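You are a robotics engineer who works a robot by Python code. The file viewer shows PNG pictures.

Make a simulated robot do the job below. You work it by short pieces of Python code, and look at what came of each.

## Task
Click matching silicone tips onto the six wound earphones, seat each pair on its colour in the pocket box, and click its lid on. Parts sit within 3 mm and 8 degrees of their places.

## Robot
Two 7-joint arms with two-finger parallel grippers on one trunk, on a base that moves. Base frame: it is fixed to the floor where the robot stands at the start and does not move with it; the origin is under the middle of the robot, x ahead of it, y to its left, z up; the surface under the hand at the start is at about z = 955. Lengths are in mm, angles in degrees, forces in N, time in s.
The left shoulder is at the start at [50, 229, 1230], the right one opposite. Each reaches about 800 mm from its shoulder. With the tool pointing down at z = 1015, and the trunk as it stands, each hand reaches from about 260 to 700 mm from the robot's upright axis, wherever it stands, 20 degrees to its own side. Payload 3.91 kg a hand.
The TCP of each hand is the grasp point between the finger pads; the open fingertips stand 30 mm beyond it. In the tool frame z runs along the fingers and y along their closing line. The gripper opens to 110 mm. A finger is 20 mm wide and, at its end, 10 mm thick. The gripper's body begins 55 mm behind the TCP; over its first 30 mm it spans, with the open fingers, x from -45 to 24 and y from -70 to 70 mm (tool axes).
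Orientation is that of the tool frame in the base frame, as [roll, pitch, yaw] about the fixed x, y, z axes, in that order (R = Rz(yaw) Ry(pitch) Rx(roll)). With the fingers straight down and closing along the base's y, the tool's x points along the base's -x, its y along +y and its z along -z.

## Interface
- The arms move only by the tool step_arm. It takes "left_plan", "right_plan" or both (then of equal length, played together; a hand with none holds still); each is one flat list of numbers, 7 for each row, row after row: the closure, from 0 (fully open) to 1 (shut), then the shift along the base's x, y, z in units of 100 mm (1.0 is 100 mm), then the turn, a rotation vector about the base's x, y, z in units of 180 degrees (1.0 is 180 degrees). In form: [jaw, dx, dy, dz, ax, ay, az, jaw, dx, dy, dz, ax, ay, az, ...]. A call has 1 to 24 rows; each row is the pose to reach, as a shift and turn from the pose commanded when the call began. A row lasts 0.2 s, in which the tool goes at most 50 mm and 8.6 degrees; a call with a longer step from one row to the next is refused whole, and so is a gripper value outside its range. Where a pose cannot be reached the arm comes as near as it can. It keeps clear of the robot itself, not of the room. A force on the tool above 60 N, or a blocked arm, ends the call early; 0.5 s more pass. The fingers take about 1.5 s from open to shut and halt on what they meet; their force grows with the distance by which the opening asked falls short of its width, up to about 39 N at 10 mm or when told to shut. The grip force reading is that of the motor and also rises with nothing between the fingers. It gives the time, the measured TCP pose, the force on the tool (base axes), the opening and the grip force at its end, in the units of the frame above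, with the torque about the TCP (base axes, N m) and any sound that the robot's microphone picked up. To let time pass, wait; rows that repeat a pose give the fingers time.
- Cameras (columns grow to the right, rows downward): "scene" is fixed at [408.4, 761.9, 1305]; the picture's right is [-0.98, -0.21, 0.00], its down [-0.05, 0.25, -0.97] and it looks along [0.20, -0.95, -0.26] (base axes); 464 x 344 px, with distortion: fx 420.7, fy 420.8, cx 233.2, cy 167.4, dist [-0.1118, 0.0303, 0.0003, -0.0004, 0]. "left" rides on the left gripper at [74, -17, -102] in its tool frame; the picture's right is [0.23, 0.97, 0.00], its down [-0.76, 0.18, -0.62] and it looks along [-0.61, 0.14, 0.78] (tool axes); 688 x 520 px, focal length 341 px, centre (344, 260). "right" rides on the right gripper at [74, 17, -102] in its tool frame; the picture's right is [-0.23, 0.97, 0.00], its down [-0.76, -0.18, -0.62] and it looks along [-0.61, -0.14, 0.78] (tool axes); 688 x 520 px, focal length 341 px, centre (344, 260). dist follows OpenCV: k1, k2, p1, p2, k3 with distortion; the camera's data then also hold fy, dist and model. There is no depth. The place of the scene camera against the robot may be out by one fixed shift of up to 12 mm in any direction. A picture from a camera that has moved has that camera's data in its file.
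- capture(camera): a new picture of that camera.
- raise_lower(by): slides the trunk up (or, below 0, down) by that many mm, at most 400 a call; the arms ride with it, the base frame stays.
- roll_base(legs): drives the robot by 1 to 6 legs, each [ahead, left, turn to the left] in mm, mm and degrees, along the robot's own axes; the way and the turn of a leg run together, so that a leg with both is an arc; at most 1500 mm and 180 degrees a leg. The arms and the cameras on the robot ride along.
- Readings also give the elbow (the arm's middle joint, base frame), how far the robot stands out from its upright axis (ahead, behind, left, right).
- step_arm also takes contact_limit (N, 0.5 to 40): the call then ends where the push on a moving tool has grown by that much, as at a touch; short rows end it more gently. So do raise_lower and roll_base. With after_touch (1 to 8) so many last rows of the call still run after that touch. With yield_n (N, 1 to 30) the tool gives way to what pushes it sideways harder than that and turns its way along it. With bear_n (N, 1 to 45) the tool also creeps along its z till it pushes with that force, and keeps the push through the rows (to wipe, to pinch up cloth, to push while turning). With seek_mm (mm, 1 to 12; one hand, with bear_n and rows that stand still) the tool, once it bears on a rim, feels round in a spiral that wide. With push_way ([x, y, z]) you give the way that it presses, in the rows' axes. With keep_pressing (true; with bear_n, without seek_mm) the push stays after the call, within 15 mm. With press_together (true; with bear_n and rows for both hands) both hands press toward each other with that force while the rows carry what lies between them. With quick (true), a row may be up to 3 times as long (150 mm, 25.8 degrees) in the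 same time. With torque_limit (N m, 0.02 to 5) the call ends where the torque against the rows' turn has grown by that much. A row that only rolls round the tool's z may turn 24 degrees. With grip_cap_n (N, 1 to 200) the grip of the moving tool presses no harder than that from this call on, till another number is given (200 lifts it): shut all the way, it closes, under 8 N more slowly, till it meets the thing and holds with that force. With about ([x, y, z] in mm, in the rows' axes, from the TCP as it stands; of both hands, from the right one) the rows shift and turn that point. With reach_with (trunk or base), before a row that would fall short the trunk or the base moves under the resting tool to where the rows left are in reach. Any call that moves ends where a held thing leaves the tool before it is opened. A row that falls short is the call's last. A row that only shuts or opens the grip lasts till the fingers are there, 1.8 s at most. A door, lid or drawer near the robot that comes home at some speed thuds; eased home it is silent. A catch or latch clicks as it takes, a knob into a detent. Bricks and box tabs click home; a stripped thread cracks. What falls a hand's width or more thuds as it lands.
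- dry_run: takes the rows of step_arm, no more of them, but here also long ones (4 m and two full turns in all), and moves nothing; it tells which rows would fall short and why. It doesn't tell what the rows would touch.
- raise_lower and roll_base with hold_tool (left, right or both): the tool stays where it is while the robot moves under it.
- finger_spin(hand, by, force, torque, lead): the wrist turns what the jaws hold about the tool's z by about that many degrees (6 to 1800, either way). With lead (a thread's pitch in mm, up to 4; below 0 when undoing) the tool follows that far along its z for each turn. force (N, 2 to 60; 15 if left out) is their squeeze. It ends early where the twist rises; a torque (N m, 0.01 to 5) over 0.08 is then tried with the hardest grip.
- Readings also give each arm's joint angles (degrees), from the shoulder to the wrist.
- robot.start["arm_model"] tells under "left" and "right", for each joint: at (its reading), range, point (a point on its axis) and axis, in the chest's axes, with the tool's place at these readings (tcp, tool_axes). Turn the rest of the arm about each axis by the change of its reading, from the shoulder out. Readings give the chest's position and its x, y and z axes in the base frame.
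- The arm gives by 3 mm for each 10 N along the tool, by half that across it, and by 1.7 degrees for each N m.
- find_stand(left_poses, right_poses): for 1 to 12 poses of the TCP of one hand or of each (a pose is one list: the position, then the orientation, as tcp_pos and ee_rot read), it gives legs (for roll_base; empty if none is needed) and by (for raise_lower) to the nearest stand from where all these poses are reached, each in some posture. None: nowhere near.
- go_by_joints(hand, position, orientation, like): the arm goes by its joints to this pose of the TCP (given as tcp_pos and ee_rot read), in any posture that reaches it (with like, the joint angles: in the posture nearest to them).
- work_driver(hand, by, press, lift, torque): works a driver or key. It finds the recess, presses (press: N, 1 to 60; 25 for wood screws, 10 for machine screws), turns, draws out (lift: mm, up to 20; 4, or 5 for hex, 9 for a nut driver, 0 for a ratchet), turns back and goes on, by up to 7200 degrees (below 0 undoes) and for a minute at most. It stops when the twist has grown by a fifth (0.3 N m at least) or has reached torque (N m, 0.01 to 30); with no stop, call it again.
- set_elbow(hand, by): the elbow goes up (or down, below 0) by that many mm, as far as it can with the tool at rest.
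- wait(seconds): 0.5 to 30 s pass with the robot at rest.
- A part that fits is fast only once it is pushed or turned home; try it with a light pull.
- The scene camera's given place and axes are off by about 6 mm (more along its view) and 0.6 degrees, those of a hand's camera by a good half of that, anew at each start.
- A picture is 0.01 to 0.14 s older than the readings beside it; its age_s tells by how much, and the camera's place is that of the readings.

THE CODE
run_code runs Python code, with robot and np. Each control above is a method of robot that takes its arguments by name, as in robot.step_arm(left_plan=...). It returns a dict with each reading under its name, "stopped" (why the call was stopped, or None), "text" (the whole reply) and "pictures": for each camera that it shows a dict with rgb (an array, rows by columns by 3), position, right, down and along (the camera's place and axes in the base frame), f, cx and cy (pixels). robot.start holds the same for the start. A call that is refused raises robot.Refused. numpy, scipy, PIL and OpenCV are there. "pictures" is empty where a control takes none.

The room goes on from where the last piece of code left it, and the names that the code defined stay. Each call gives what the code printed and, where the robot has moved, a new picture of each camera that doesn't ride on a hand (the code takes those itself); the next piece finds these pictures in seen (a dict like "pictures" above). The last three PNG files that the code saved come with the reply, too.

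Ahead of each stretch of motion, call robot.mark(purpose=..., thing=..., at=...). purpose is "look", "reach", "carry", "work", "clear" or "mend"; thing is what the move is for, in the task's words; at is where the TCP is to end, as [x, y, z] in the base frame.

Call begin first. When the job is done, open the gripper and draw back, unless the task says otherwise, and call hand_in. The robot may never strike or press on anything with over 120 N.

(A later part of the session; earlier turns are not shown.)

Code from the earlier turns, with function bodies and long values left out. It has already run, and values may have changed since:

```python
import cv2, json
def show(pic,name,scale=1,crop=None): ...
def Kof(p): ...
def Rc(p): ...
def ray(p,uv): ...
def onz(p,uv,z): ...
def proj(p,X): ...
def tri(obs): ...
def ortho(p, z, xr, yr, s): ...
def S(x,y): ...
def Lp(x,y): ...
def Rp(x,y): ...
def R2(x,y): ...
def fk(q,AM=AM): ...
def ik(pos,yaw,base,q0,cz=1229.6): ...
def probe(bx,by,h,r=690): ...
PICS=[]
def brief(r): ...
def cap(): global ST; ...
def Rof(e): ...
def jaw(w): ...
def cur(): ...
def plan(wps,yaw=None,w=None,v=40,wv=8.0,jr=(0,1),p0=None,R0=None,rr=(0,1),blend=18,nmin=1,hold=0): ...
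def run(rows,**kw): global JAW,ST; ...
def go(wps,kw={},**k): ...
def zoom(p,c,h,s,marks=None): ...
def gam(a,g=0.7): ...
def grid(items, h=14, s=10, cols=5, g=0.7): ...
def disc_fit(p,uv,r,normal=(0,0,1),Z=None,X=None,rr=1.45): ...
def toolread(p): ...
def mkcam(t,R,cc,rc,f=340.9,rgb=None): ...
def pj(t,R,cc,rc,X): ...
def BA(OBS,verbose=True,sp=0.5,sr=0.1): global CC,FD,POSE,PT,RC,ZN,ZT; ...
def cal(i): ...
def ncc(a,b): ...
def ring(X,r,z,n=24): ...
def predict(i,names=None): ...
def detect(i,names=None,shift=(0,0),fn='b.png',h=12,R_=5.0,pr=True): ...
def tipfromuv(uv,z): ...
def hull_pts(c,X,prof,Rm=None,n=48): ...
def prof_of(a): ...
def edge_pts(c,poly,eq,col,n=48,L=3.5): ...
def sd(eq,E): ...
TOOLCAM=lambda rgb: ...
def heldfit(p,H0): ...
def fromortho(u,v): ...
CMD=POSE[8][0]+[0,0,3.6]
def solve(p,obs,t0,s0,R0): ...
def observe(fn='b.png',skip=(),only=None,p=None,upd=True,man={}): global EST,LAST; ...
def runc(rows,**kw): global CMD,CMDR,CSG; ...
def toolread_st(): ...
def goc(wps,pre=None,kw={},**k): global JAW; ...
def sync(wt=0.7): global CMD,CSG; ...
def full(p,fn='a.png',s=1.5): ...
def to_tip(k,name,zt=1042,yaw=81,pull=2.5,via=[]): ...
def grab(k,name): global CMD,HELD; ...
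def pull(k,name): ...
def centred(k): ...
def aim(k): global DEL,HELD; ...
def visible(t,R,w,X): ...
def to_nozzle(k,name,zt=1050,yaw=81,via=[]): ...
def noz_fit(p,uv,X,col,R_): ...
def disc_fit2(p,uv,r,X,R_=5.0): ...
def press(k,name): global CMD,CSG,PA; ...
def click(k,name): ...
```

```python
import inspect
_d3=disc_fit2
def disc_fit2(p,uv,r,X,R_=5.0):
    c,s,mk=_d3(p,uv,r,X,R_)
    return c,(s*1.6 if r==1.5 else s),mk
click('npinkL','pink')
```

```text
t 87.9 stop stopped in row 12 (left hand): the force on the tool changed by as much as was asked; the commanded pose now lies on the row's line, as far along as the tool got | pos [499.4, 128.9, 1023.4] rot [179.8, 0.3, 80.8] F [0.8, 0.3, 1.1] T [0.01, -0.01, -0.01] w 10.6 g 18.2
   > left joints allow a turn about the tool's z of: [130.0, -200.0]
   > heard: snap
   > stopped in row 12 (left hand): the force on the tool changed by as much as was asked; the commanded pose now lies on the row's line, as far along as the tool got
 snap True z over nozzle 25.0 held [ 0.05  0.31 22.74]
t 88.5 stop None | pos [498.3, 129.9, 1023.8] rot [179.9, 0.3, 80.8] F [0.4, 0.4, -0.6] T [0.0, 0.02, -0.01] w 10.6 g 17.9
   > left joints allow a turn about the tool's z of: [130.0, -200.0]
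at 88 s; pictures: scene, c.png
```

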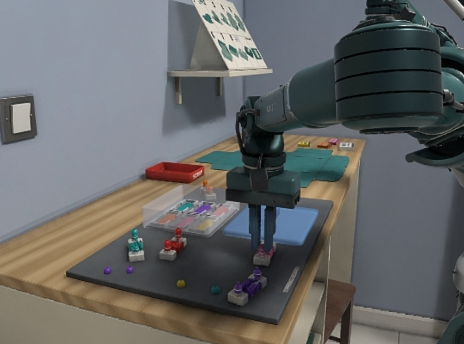

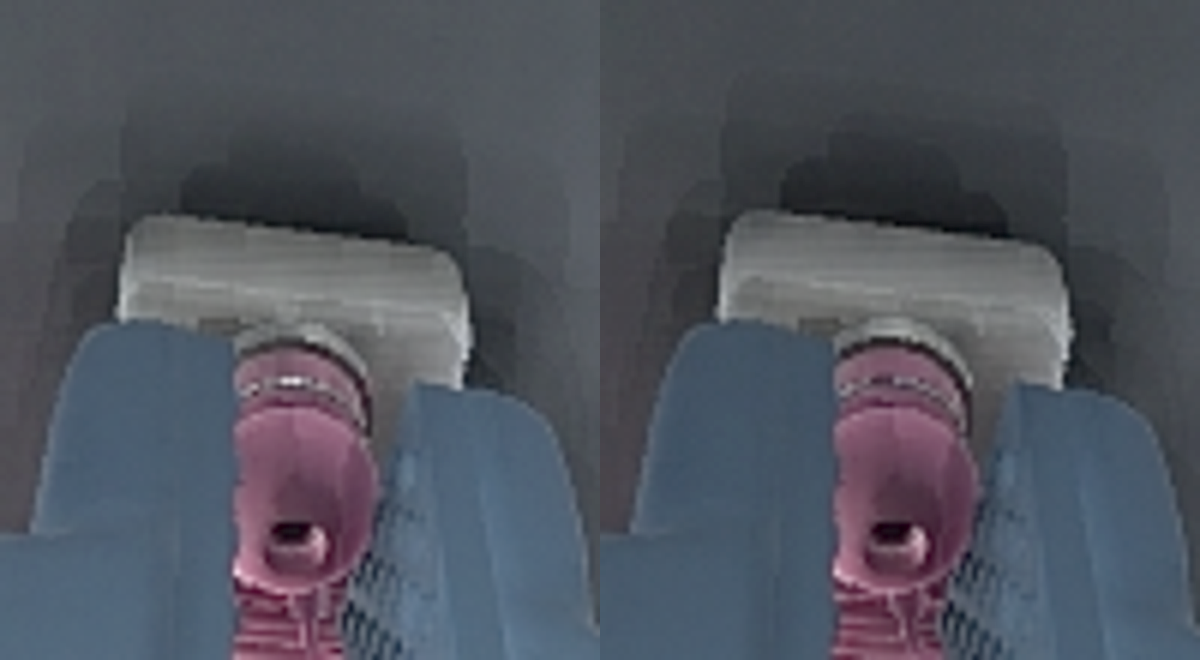

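```python
def toolray_x(uv,x):
    d=RC.apply([(uv[0]-343.5)/340.9,(uv[1]-259.5)/340.9,1]);return CC+d*(x-CC[0])/d[0]
for uv in [(240+300/6,160+125/6),(240+245/6,160+315/6),(240+170/6,160+322/6),(240+1120/6,160+480/6),(240+1210/6,160+515/6),(476/2,610/2),(925/2,610/2)]: print(toolray_x(uv,10)-[0,15.3*np.sign(toolray_x(uv,10)[1]),0])
idx=[i for i,p in enumerate(PICS) if 'obs' in p and 'teal1' in [o[0] for o in p['obs']]];print(idx)
a=gam(ortho(cal(idx[-1]),980,(480,600),(180,280),7)).copy();b=gam(ortho(cal(0),980,(480,600),(180,280),7)).copy()
for im in (a,b):
  for yaw,col in((70,(0,255,0)),):
    for s in (1,-1):
      for o in (21,28):
        q=Rof([180,0,yaw]).apply([[10,s*11,0],[10,s*o,0],[-10,s*o,0],[-10,s*11,0]])+PT['teal1']
        cv2.polylines(im,[np.int32(np.c_[(280-q[:,1])*7,(600-q[:,0])*7])],True,col,1)
show(np.hstack([a,b]),'a.png')
```

```text
[ 10.   -10.37  25.23]
[ 10.   -10.41   1.97]
[ 10.   -14.06  -0.14]
[10.    9.15  2.63]
[10.   14.24  0.8 ]
[ 10.   -13.91 -39.97]
[ 10.    13.74 -27.24]
[35]
at 88 s; pictures: a.png
```

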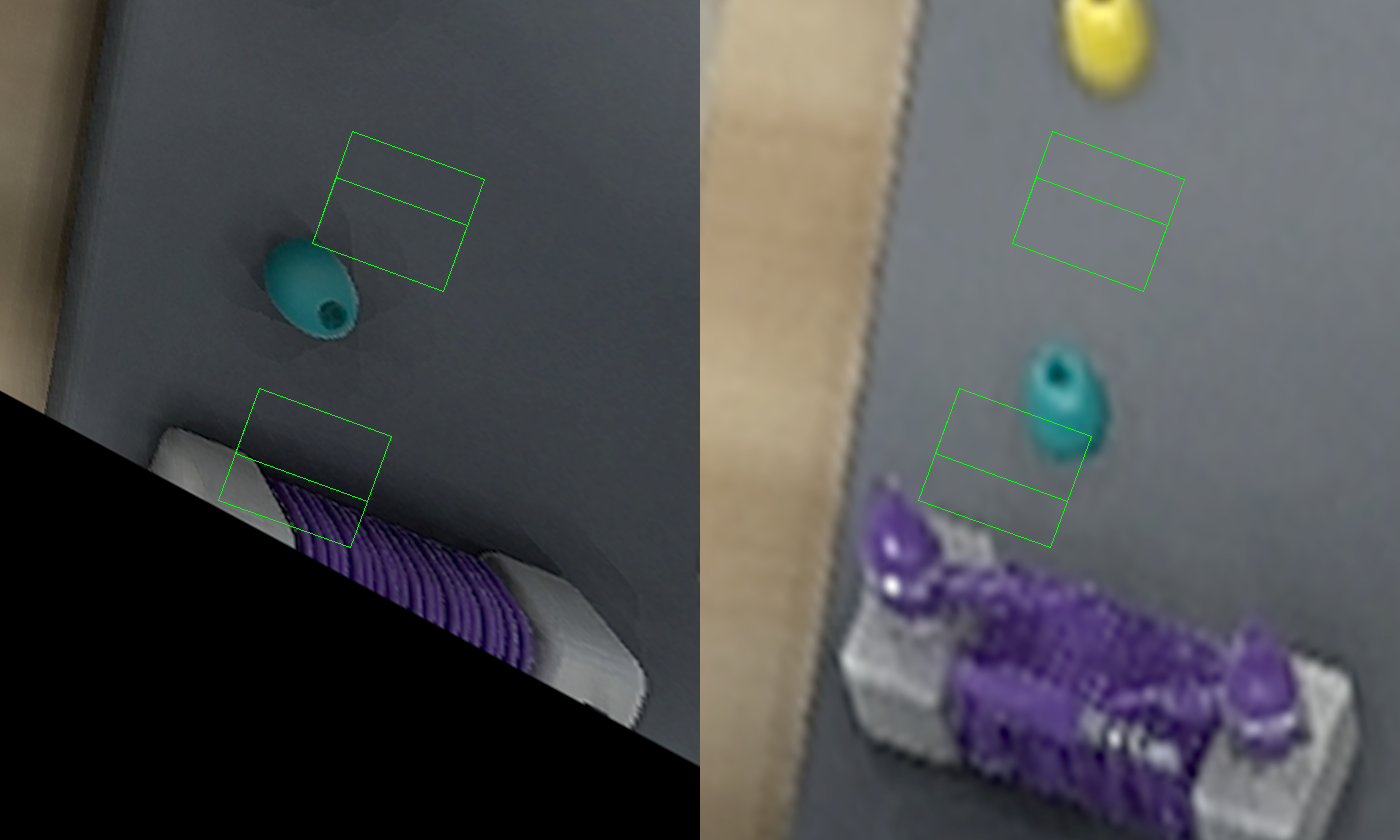

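```python
to_tip('teal1','teal',zt=1046,yaw=72)
if centred('teal1') and grab('teal1','teal'): to_nozzle('ntealL','teal',zt=1052)
```

```text
t 89.3 stop None | pos [499.6, 129.8, 1023.5] rot [179.9, 0.3, 80.8] F [-0.1, 0.8, -0.2] T [0.0, -0.03, 0.03] w 21.8 g 0.0
   > left joints allow a turn about the tool's z of: [130.0, -200.0]
t 91.4 stop None | pos [552.4, 230.4, 999.6] rot [-180.0, 0.4, 71.9] F [-0.5, 0.1, 0.4] T [-0.02, 0.05, 0.02] w 21.8 g 0.2
   > left joints allow a turn about the tool's z of: [100.0, -240.0]
 est [551.06 229.7  999.5 ] [-179.98    0.39   71.89] sd [0.28 0.33 0.42] | est-read [-0.52  0.08 -0.04] est-cmd [-0.4  -0.07 -0.4 ]
    teal1 moved [0.11 0.02] res [-0.02  0.01];    yel1 moved [ 0.16 -0.06] res [-0.04 -0.03];    npurL moved [0.5  0.53] res [-0.    0.01];
 tip in tool [ 0.4   0.46 24.09]
t 92.8 stop None | pos [552.7, 230.6, 999.3] rot [180.0, 0.2, 71.8] F [0.3, 1.2, 0.3] T [-0.01, 0.02, 0.04] w 10.7 g 18.5
   > left joints allow a turn about the tool's z of: [100.0, -240.0]
 held [-0.15 -0.04 23.2 ] 0.2 26 read-cmd [-0.19  0.58  0.67]
t 95.1 stop None | pos [710.2, 160.5, 1046.9] rot [179.7, 0.4, 80.8] F [-0.2, 0.6, -0.3] T [0.01, -0.04, 0.0] w 10.6 g 18.2
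   > left joints allow a turn about the tool's z of: [110.0, -230.0]
 est [ 708.96  159.96 1046.53] [179.69   0.37  80.82] sd [0.22 0.24 0.45] | est-read [ 0.1   0.29 -0.06] est-cmd [-0.54  1.17 -0.37]
    pur1 moved [ 0.06 -0.07] res [-0.02 -0.02];    pur2 moved [ 0.11 -0.11] res [-0.03 -0.03];    ntealL moved [-0.12 -0.08] res [ 0.04 -0.02];
 held [-0.15 -0.04 23.2 ] [ 0.44 -0.05 23.2 ] 0.73 delta [  0.38  -1.04 -17.04] target seen True
at 95 s; pictures: scene, b.png, a.png, c.png
```

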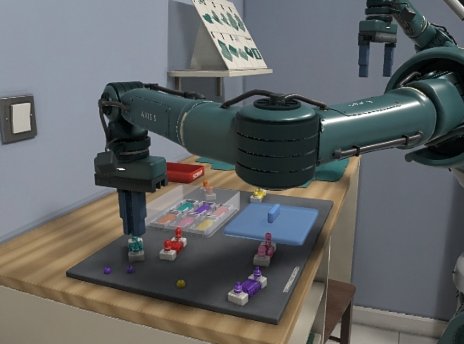

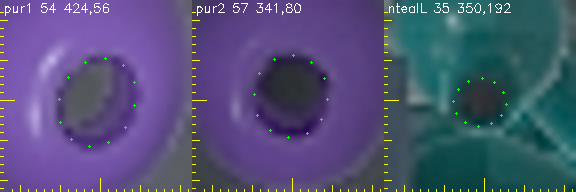

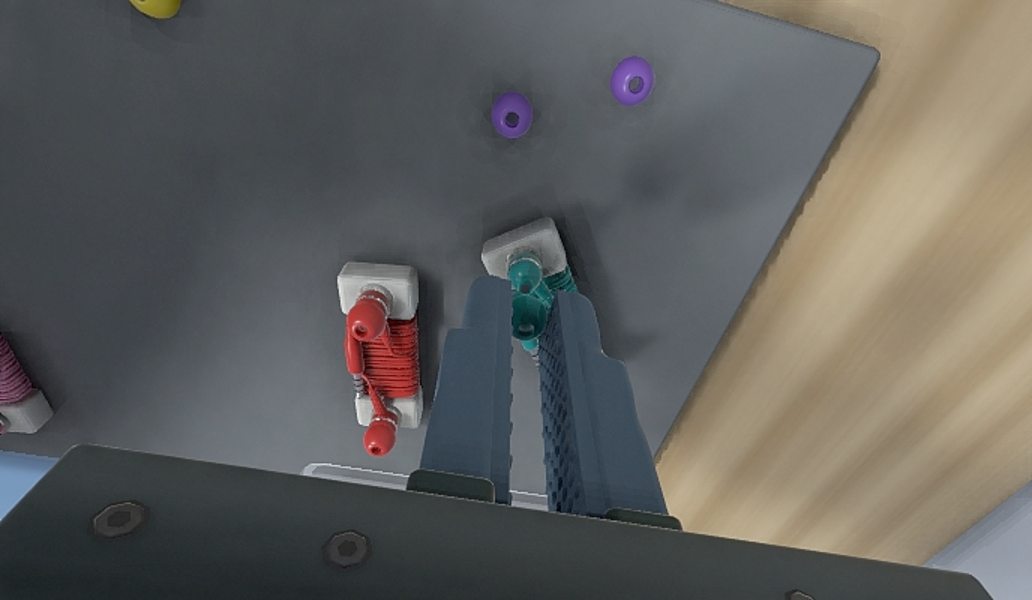

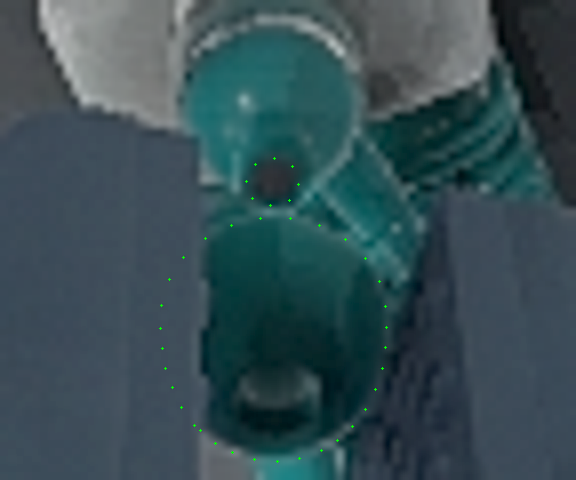

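```python
click('ntealL','teal')
```

```text
t 98.3 stop stopped in row 14 (left hand): the force on the tool changed by as much as was asked; the commanded pose now lies on the row's line, as far along as the tool got | pos [709.5, 159.0, 1024.4] rot [179.7, 0.4, 80.8] F [-0.7, 1.3, 2.9] T [0.03, -0.01, 0.01] w 10.6 g 18.5
   > left joints allow a turn about the tool's z of: [110.0, -230.0]
   > heard: snap
   > stopped in row 14 (left hand): the force on the tool changed by as much as was asked; the commanded pose now lies on the row's line, as far along as the tool got
 snap True z over nozzle 26.0 held [ 0.48 -0.33 23.2 ]
t 99.2 stop None | pos [710.9, 159.0, 1025.8] rot [179.7, 0.4, 80.7] F [0.1, -0.8, -0.1] T [-0.03, -0.01, 0.01] w 10.6 g 18.5
   > left joints allow a turn about the tool's z of: [110.0, -230.0]
at 99 s; pictures: scene, c.png
```

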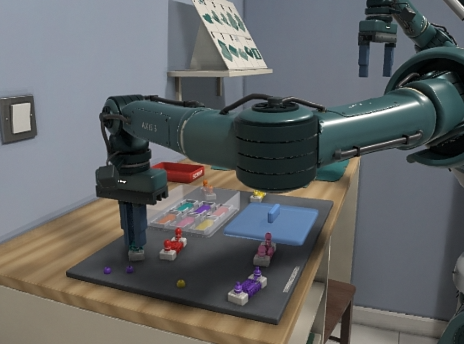

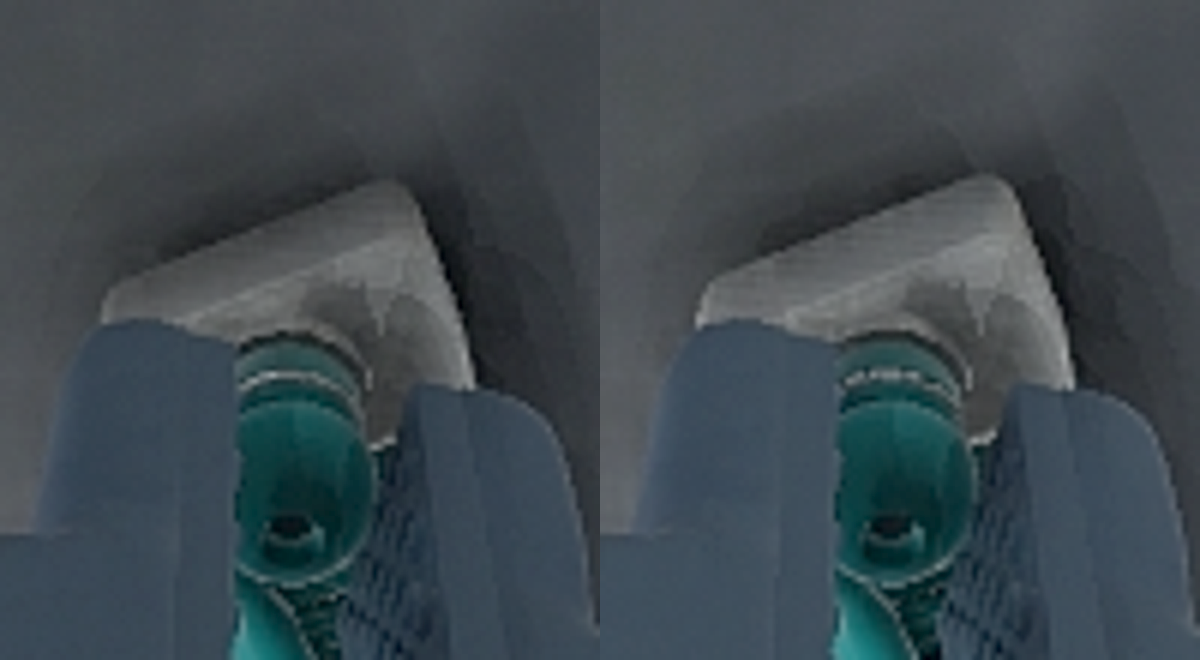

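```python
CMD[2]+=0.7
to_tip('pur2','purple',zt=1046)
if centred('pur2') and grab('pur2','purple'): to_nozzle('npurR','purple',zt=1046)
```

```text
t 100.0 stop None | pos [712.1, 158.3, 1024.0] rot [179.7, 0.4, 80.8] F [0.5, -0.2, 0.7] T [0.0, -0.05, -0.02] w 21.7 g 0.1
   > left joints allow a turn about the tool's z of: [110.0, -230.0]
t 101.3 stop None | pos [704.1, 200.5, 1001.4] rot [179.7, 0.4, 80.7] F [-0.7, -0.7, 0.3] T [-0.07, 0.01, -0.03] w 21.7 g 0.1
   > left joints allow a turn about the tool's z of: [100.0, -240.0]
 est [ 702.56  199.73 1001.79] [179.7    0.38  80.74] sd [0.21 0.25 0.35] | est-read [-0.7  -0.4   0.01] est-cmd [-0.1  -0.67  1.89]
    pur1 moved [-0.05  0.12] res [0.01 0.04];    pur2 moved [0.16 0.12] res [-0.05  0.04];    yel1 moved [ 0.13 -0.03] res [-0.03  0.  ];
 tip in tool [ 1.   -0.01 26.38]
t 102.4 stop None | pos [703.3, 201.4, 998.2] rot [179.7, 0.4, 80.8] F [0.2, -0.6, -0.6] T [0.01, -0.01, 0.0] w 10.8 g 19.4
   > left joints allow a turn about the tool's z of: [100.0, -240.0]
 held [-0.77  0.31 23.05] 0.3 30 read-cmd [ 0.64 -0.07  0.18]
t 104.8 stop None | pos [496.0, 201.2, 1045.4] rot [179.7, 0.4, 80.8] F [0.6, -0.1, 0.6] T [-0.05, -0.01, 0.02] w 10.8 g 19.2
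   > left joints allow a turn about the tool's z of: [120.0, -240.0]
 est [ 495.4   200.2  1045.79] [179.66   0.41  80.86] sd [0.28 0.27 0.34] | est-read [ 0.06 -0.78  0.07] est-cmd [ 1.47 -0.08 -1.11]
    yel1 moved [-0.23  0.01] res [0.08 0.04];    npurR moved [ 0.73 -0.61] res [ 0.12 -0.33];    npurL moved [-0.03  0.27] res [-0.1   0.26];
 held [-0.72  0.27 23.05] [-0.67  0.23 23.05] 0.3 delta [ -0.76  -0.36 -16.45] target seen True
at 105 s; pictures: scene, b.png, a.png, c.png
```

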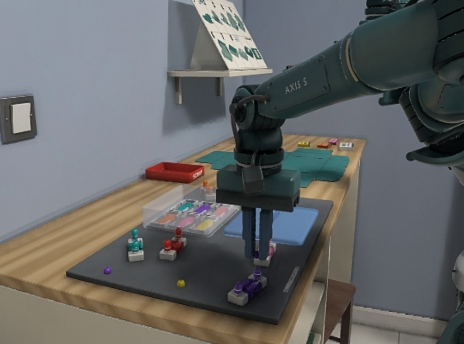

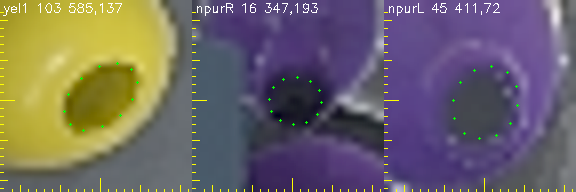

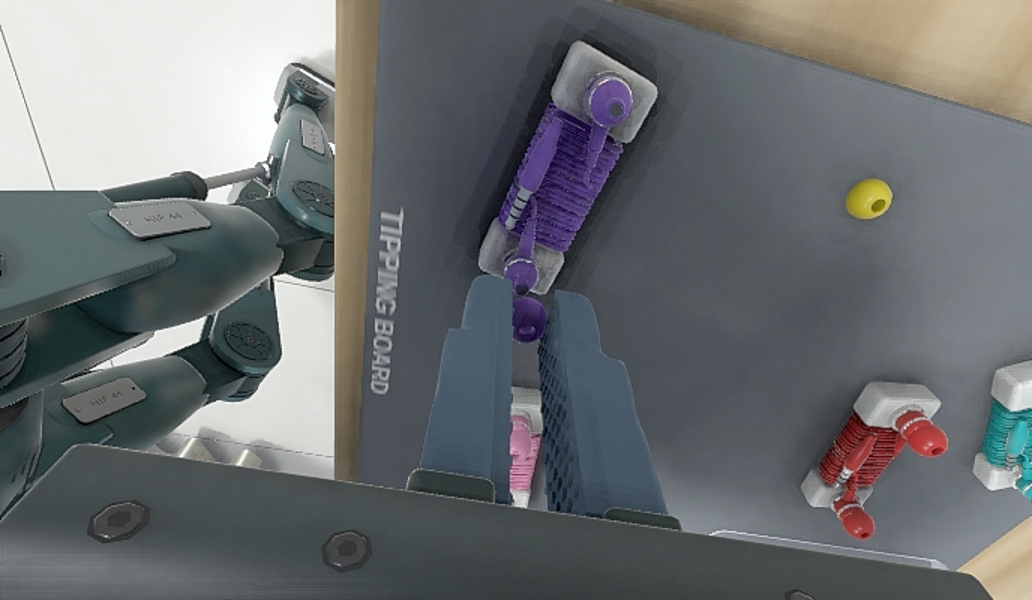

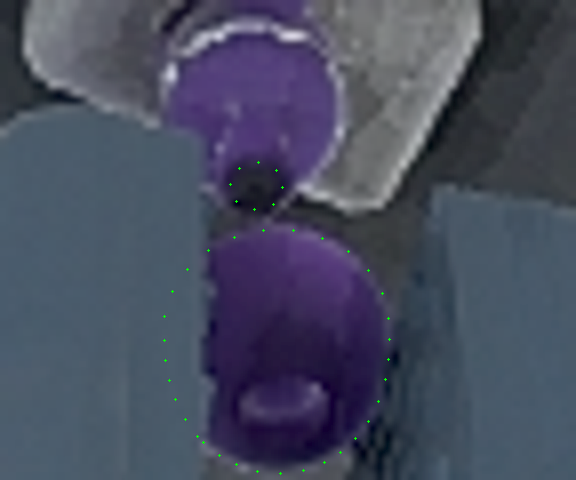

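```python
click('npurR','purple')
```

```text
t 107.8 stop stopped in row 12 (left hand): the force on the tool changed by as much as was asked; the commanded pose now lies on the row's line, as far along as the tool got | pos [495.6, 200.5, 1022.1] rot [179.7, 0.4, 80.8] F [-0.1, -0.2, 0.0] T [0.02, 0.01, -0.02] w 10.8 g 19.7
   > left joints allow a turn about the tool's z of: [120.0, -220.0]
   > heard: snap
   > stopped in row 12 (left hand): the force on the tool changed by as much as was asked; the commanded pose now lies on the row's line, as far along as the tool got
 snap True z over nozzle 23.7 held [-0.69  0.38 23.05]
t 108.5 stop None | pos [494.4, 199.6, 1025.0] rot [179.7, 0.4, 80.8] F [0.2, -0.9, 0.5] T [0.02, 0.02, -0.01] w 10.8 g 19.6
   > left joints allow a turn about the tool's z of: [120.0, -220.0]
at 109 s; pictures: scene, c.png
```

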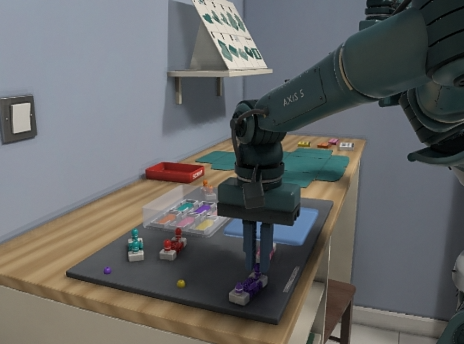

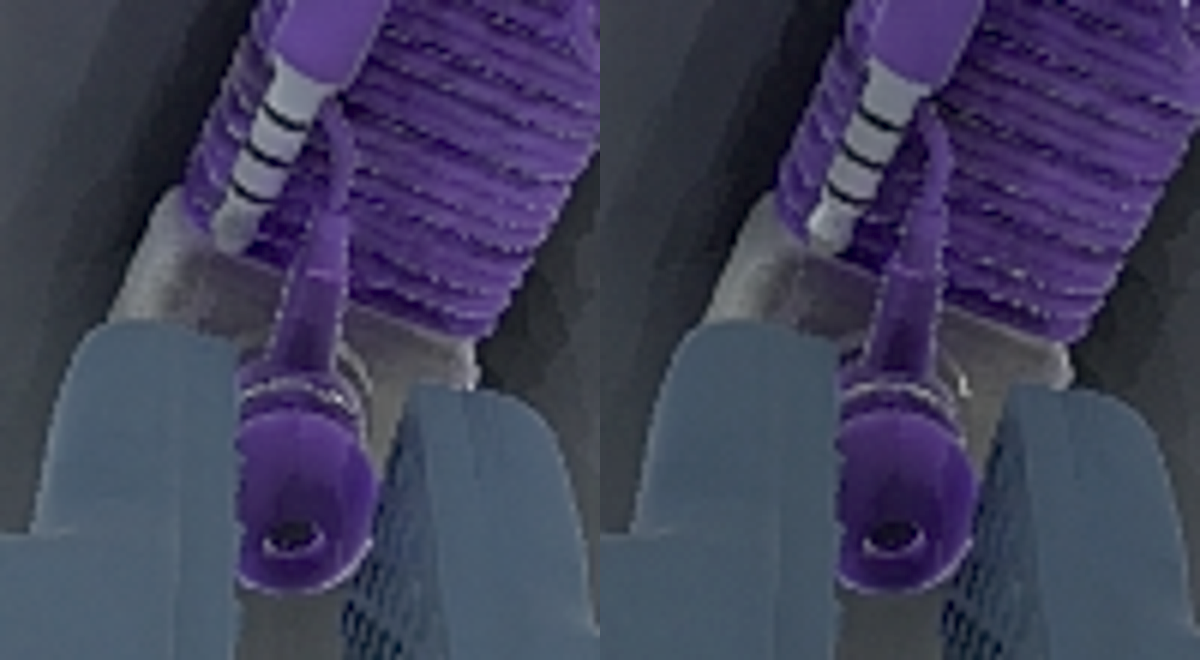

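```python
to_tip('pur1','purple',zt=1044)
if centred('pur1') and grab('pur1','purple'): to_nozzle('npurL','purple',zt=1046)
```

```text
t 109.4 stop None | pos [494.3, 201.0, 1022.7] rot [179.7, 0.4, 80.8] F [0.1, 0.5, -0.7] T [0.01, 0.01, 0.0] w 22.8 g 0.0
   > left joints allow a turn about the tool's z of: [120.0, -220.0]
t 112.0 stop None | pos [737.3, 213.4, 998.6] rot [-179.9, 0.1, 80.7] F [0.1, 0.2, -0.1] T [-0.01, 0.01, 0.03] w 22.8 g 0.0
   > left joints allow a turn about the tool's z of: [90.0, -240.0]
 est [735.92 212.32 999.25] [-180.      0.12   80.79] sd [0.32 0.36 0.46] | est-read [-0.39 -0.63  0.4 ] est-cmd [-0.71  0.8  -0.65]
    pur1 moved [0.21 0.12] res [-0.06  0.03];
 tip in tool [-0.48  1.03 23.85]
t 113.5 stop None | pos [738.0, 212.2, 1000.1] rot [179.9, 0.1, 80.9] F [-0.5, -0.8, 0.0] T [-0.01, 0.03, 0.01] w 11.3 g 17.4
   > left joints allow a turn about the tool's z of: [90.0, -240.0]
 held [ 0.67 -0.04 23.35] 0.16 30 read-cmd [ 0.03 -0.1   1.18]
t 115.9 stop None | pos [515.0, 248.4, 1047.1] rot [179.9, 0.2, 80.8] F [-0.2, 0.1, 0.0] T [-0.03, 0.02, 0.02] w 11.4 g 17.8
   > left joints allow a turn about the tool's z of: [110.0, -260.0]
 est [ 514.31  248.18 1047.25] [179.86   0.18  80.77] sd [0.49 0.48 0.5 ] | est-read [ 0.44 -0.19  0.02] est-cmd [-0.15 -0.34  0.35]
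    npurL moved [-1.63  1.46] res [0.04 0.04];
 held [ 0.67 -0.06 23.35] [ 0.68 -0.08 23.35] 0.2 delta [ -1.42   1.89 -17.6 ] target seen True
at 116 s; pictures: scene, b.png, a.png, c.png
```

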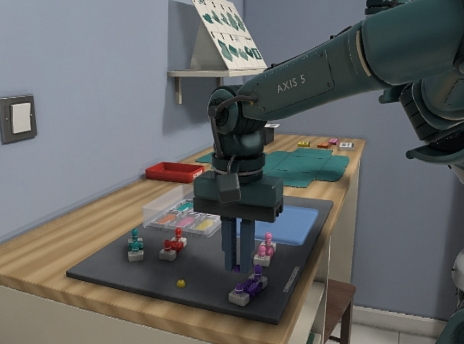

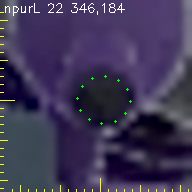

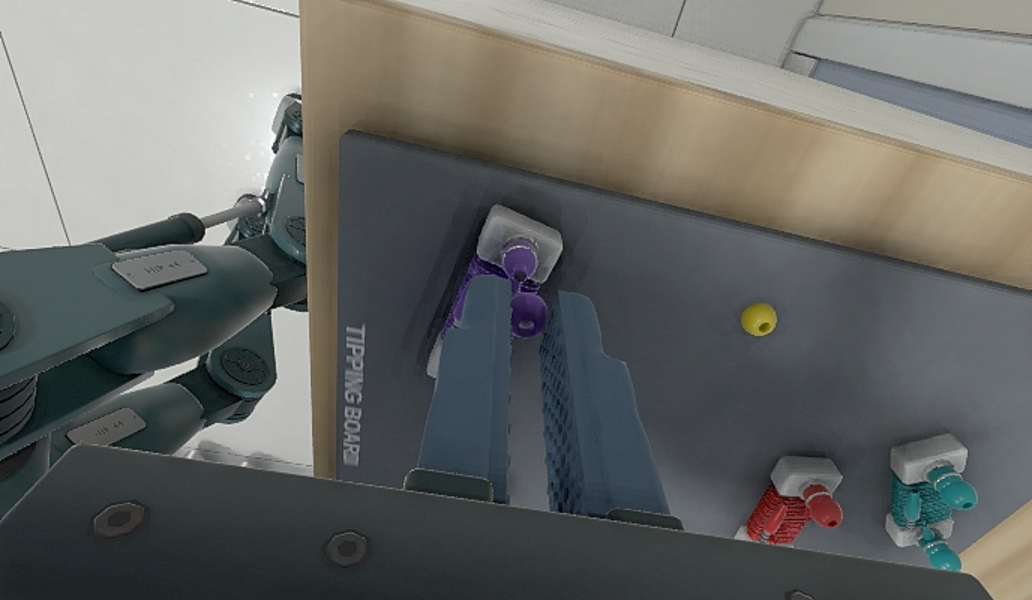

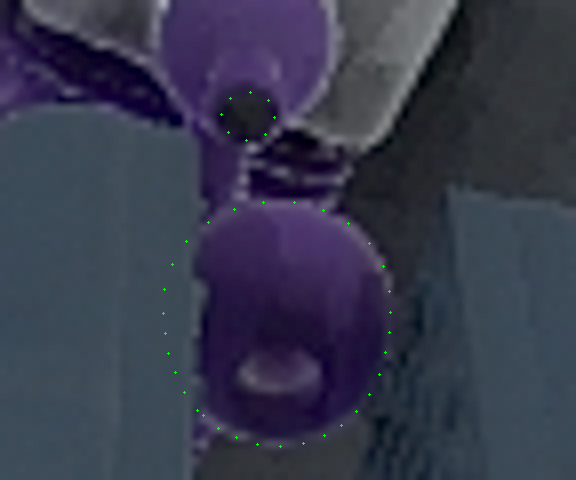

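```python
click('npurL','purple')
```

```text
t 118.8 stop stopped in row 12 (left hand): the force on the tool changed by as much as was asked; the commanded pose now lies on the row's line, as far along as the tool got | pos [513.7, 249.0, 1025.3] rot [179.9, 0.0, 80.8] F [0.6, 0.5, 2.7] T [-0.01, 0.0, 0.02] w 11.4 g 17.6
   > left joints allow a turn about the tool's z of: [110.0, -270.0]
   > heard: snap
   > stopped in row 12 (left hand): the force on the tool changed by as much as was asked; the commanded pose now lies on the row's line, as far along as the tool got
 snap True z over nozzle 26.9 held [ 1.04  0.   23.35]
t 119.4 stop None | pos [514.1, 249.4, 1027.3] rot [180.0, 0.0, 80.8] F [0.0, 0.0, -0.5] T [0.01, -0.03, 0.02] w 11.4 g 17.4
   > left joints allow a turn about the tool's z of: [110.0, -270.0]
at 119 s; pictures: scene, c.png
```

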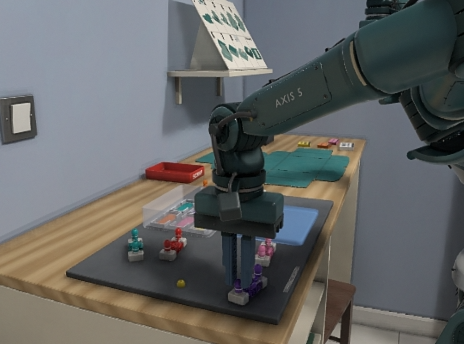

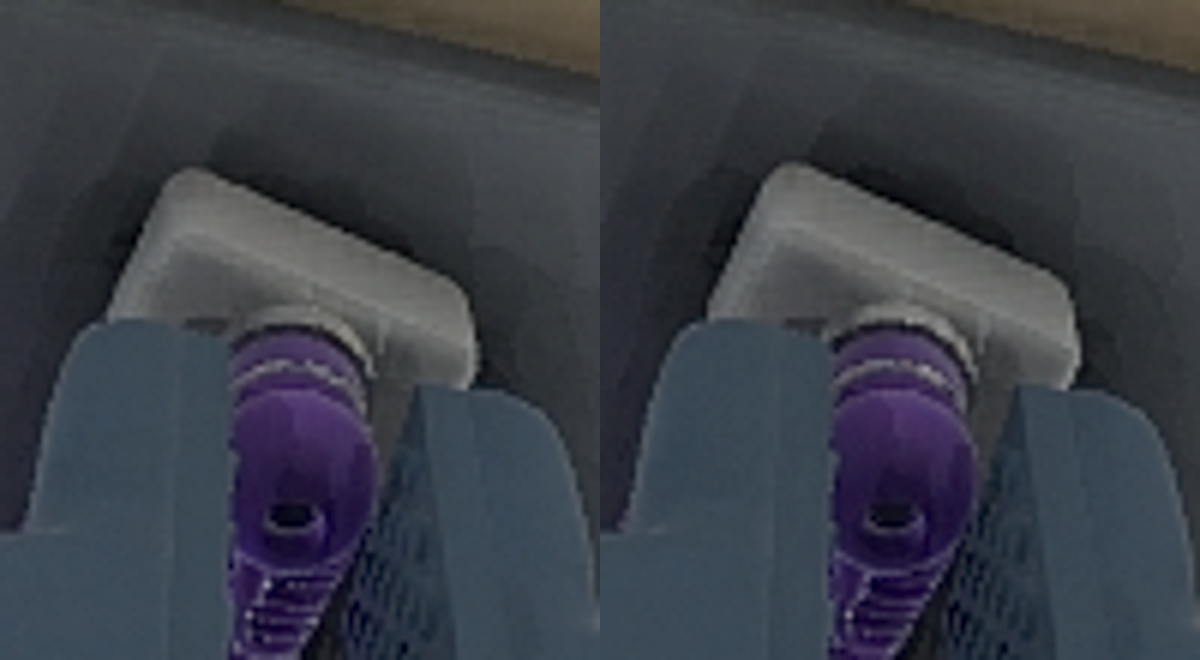

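```python
CMD[2]+=0.7
to_tip('yel1','yellow',zt=1044)
if centred('yel1') and grab('yel1','yellow'): to_nozzle('nyelL','yellow',zt=1060)
```

```text
t 120.2 stop None | pos [514.4, 249.4, 1023.8] rot [179.9, 0.0, 80.8] F [-1.2, 0.4, 0.9] T [-0.01, -0.01, -0.01] w 22.3 g 0.0
   > left joints allow a turn about the tool's z of: [110.0, -270.0]
t 122.1 stop None | pos [608.1, 224.5, 1000.5] rot [-179.9, 0.0, 80.7] F [-0.1, -0.3, -0.4] T [-0.01, 0.01, 0.01] w 22.3 g 0.1
   > left joints allow a turn about the tool's z of: [110.0, -230.0]
 est [ 607.02  223.63 1000.15] [179.99   0.06  80.75] sd [0.3  0.36 0.47] | est-read [-0.15 -0.27  0.11] est-cmd [-0.1  -0.21  0.25]
    yel1 moved [0.06 0.12] res [-0.02  0.04];
 tip in tool [ 0.37  0.11 24.75]
t 123.4 stop None | pos [607.9, 224.1, 999.2] rot [179.9, 0.1, 81.0] F [-0.4, 0.1, -0.1] T [0.02, 0.02, 0.02] w 10.7 g 18.5
   > left joints allow a turn about the tool's z of: [110.0, -230.0]
 held [ 0.2   0.1  23.13] 0.21 30 read-cmd [ 0.4  -0.36  0.44]
t 126.9 stop None | pos [558.3, -184.1, 1046.5] rot [179.8, 0.2, 80.8] F [-0.5, 0.2, -0.9] T [-0.02, 0.01, 0.02] w 10.6 g 18.5
   > left joints allow a turn about the tool's z of: [160.0, -180.0]
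 est [ 556.3  -184.79 1046.53] [179.86   0.19  80.81] sd [0.46 0.37 0.47] | est-read [-1.28 -0.2   0.15] est-cmd [-0.2   0.26 -0.37]
    nyelL moved [0.73 0.05] res [-0.13  0.  ];
 held [ 0.2   0.1  23.13] [ 0.25 -0.15 23.13] 0.55 delta [  0.97  -0.11 -17.1 ] target seen True
at 127 s; pictures: scene, b.png, a.png, c.png
```

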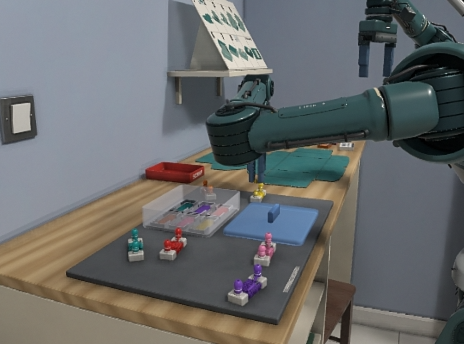

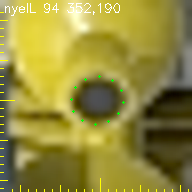

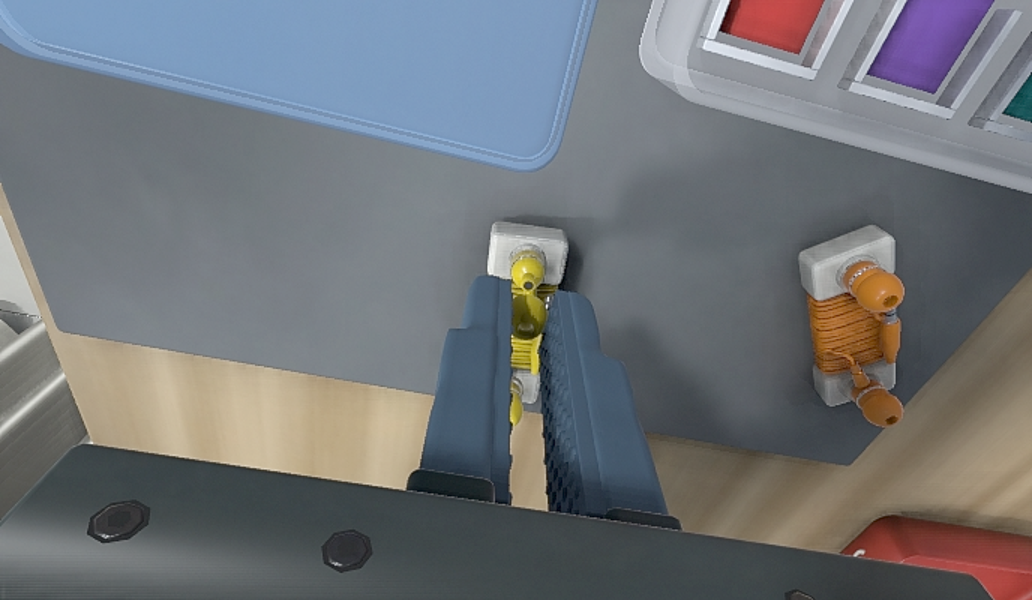

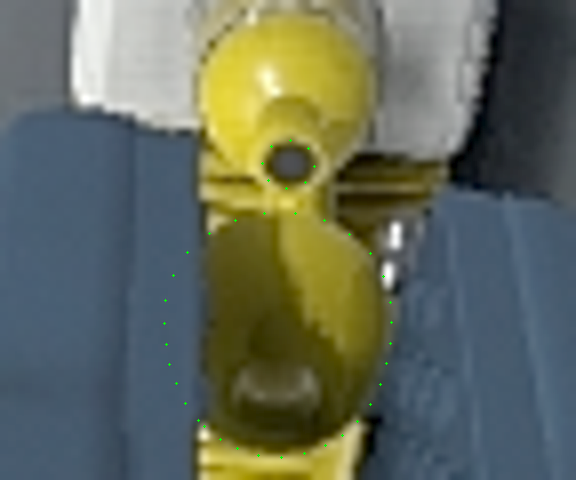

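```python
click('nyelL','yellow')
for i,p in enumerate(PICS): print(i,p['tcp'],p['w'],i in POSE,end=' | ')
```

```text
t 130.0 stop stopped in row 13 (left hand): the force on the tool changed by as much as was asked; the commanded pose now lies on the row's line, as far along as the tool got | pos [559.5, -185.6, 1024.9] rot [179.9, 0.1, 80.8] F [1.0, 0.7, 1.3] T [0.03, 0.0, -0.01] w 10.6 g 18.3
   > left joints allow a turn about the tool's z of: [160.0, -180.0]
   > heard: snap
   > stopped in row 13 (left hand): the force on the tool changed by as much as was asked; the commanded pose now lies on the row's line, as far along as the tool got
 snap True z over nozzle 26.5 held [ 0.58 -0.12 23.13]
t 130.6 stop None | pos [558.9, -185.4, 1026.8] rot [180.0, 0.1, 80.8] F [0.3, 0.2, -0.8] T [0.01, 0.0, 0.01] w 10.6 g 18.0
   > left joints allow a turn about the tool's z of: [160.0, -180.0]
0 [ 303.5  180.1 1217.5] 110.1 True | 1 [ 420.1  -77.9 1218.1] 110.1 True | 2 [ 526.1   28.4 1125.2] 70.3 True | 3 [ 577.5   92.8 1044.2] 30.6 True | 4 [ 583.6   93.2 1000.5] 24.0 True | 5 [584.   94.  998.3] 11.1 True | 6 [ 494.9   73.4 1046.2] 11.0 True | 7 [ 495.3   72.8 1031.3] 11.0 True | 8 [ 494.8   73.1 1023.1] 11.0 True | 9 [ 495.3   74.2 1027.8] 11.0 False | 10 [ 545.6  122.5 1000.6] 21.8 True | 11 [548.6 121.5 997.7] 10.4 False | 12 [ 693.  -228.  1045.6] 10.4 True | 13 [ 695.3 -229.5 1023.1] 10.4 False | 14 [ 695.7 -229.2 1024.6] 10.4 False | 15 [ 504.2 -168.1  999.3] 21.7 True | 16 [ 502.5 -168.5  997.4] 10.6 False | 17 [ 667.  -179.7 1046.1] 10.9 True | 18 [ 670.1 -182.2 1021.2] 10.6 False | 19 [ 669.  -181.8 1023. ] 10.6 False | 20 [ 422.3 -201.7  998. ] 21.5 True | 21 [ 422.1 -200.   998.5] 11.1 False | 22 [ 557.5 -238.3 1045.3] 11.1 True | 23 [ 554.9 -237.4 1024.3] 11.1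 False | 24 [ 555.7 -238.4 1026.1] 11.1 False | 25 [ 461.9 -205.1 1000.1] 22.3 True | 26 [ 461.6 -204.2  998.2] 10.6 False | 27 [ 733.8  109.6 1049. ] 10.6 True | 28 [ 734.   109.5 1024.2] 10.6 False | 29 [ 734.9  111.6 1025.1] 10.6 False | 30 [ 716.6   77.  1000.7] 21.9 True | 31 [714.7  76.9 997.5] 11.2 False | 32 [ 657.6   89.2 1047.6] 11.2 True | 33 [ 657.4   87.5 1024.5] 11.3 False | 34 [ 657.4   86.6 1026.5] 11.3 False | 35 [651.2 229.2 999.8] 22.0 True | 36 [650.7 234.  998.2] 11.0 False | 37 [ 661.4  142.5 1048.3] 11.0 True | 38 [ 659.7  141.2 1027. ] 11.0 False | 39 [ 659.3  142.8 1028.5] 11.0 False | 40 [ 779.5  150.8 1002.8] 21.7 True | 41 [780.4 151.2 997.5] 10.6 False | 42 [ 499.3  130.1 1045.4] 10.6 True | 43 [ 499.4  128.9 1023.4] 10.6 False | 44 [ 498.3  129.9 1023.8] 10.6 False | 45 [552.4 230.4 999.6] 21.8 True | 46 [552.7 230.6 999.3] 10.7 False | 47 [ 710.2  160.5 1046.9] 10.6 True | 48 [ 709.5  159.  1024.4] 10.6 False | 49 [ 710.9  159.  1025.8] 10.6 False | 50 [ 704.1  200.5 1001.4] 21.7 True | 51 [703.3 201.4 998.2] 10.8 False | 52 [ 496.   201.2 1045.4] 10.8 True | 53 [ 495.6  200.5 1022.1] 10.8 False | 54 [ 494.4  199.6 1025. ] 10.8 False | 55 [737.3 213.4 998.6] 22.8 True | 56 [ 738.   212.2 1000.1] 11.3 False | 57 [ 515.   248.4 1047.1] 11.4 True | 58 [ 513.7  249.  1025.3] 11.4 False | 59 [ 514.1  249.4 1027.3] 11.4 False | 60 [ 608.1  224.5 1000.5] 22.3 True | 61 [607.9 224.1 999.2] 10.7 False | 62 [ 558.3 -184.1 1046.5] 10.6 True | 63 [ 559.5 -185.6 1024.9] 10.6 False | 64 [ 558.9 -185.4 1026.8] 10.6 False |
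at 131 s; pictures: scene, c.png
```

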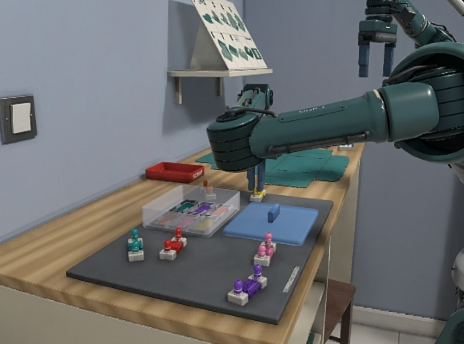

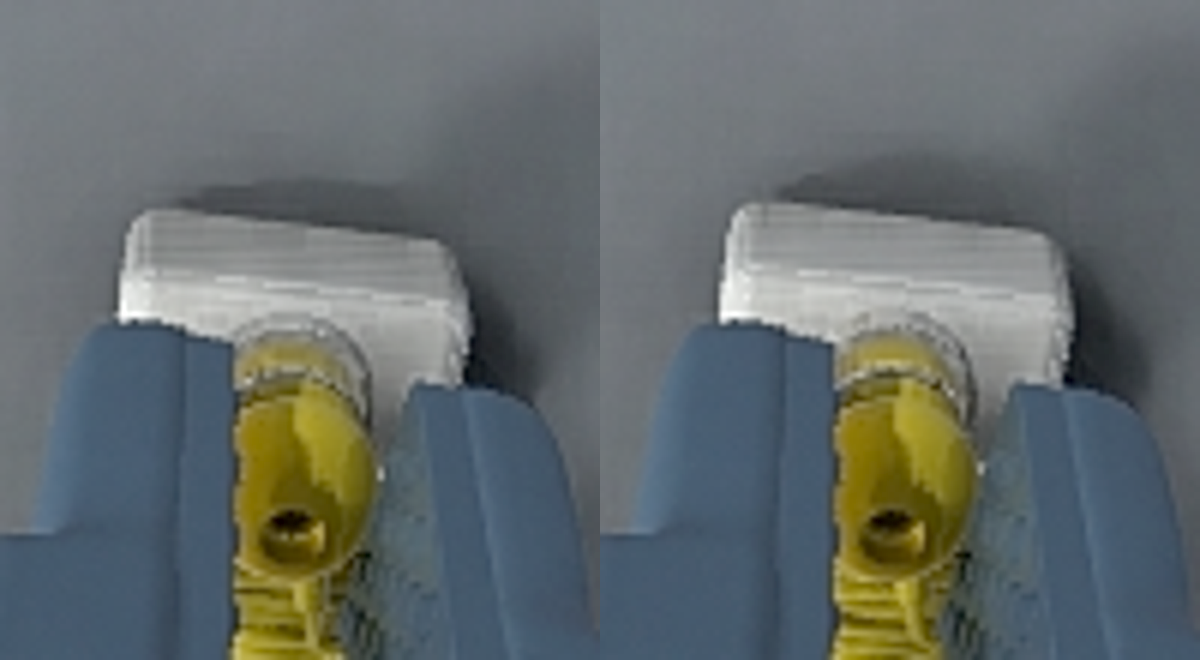

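```python
def orthoF(c,o,ang,z,hx,hy,s):
    """picture in a frame at o turned by ang: up=+x', left=+y'"""
    xs=np.arange(hx,-hx,-1/s);ys=np.arange(hy,-hy,-1/s);Y,X=np.meshgrid(ys,xs)
    ca,sa=np.cos(np.radians(ang)),np.sin(np.radians(ang))
    W=np.stack([o[0]+ca*X-sa*Y,o[1]+sa*X+ca*Y,np.full_like(X,z)],-1)
    uv=proj(c,W).astype(np.float32)
    return cv2.remap(np.asarray(c['rgb']).astype(np.uint8),uv[...,0],uv[...,1],cv2.INTER_CUBIC)
BO=np.array([675,-56.]);BA_=-9.0
ims=[gam(orthoF(cal(i),BO,BA_,970.5,90,100,3.5),0.85) for i in (1,2,6,17)]
show(np.vstack([np.hstack(ims[:2]),np.hstack(ims[2:])]),'a.png')
show(gam(zoom(PICS[17],(370,70),(230,70),3),0.9),'b.png')
show(gam(zoom(PICS[6],(570,290),(118,80),6),0.9),'c.png')
```

```text
at 131 s; pictures: a.png, b.png, c.png
```

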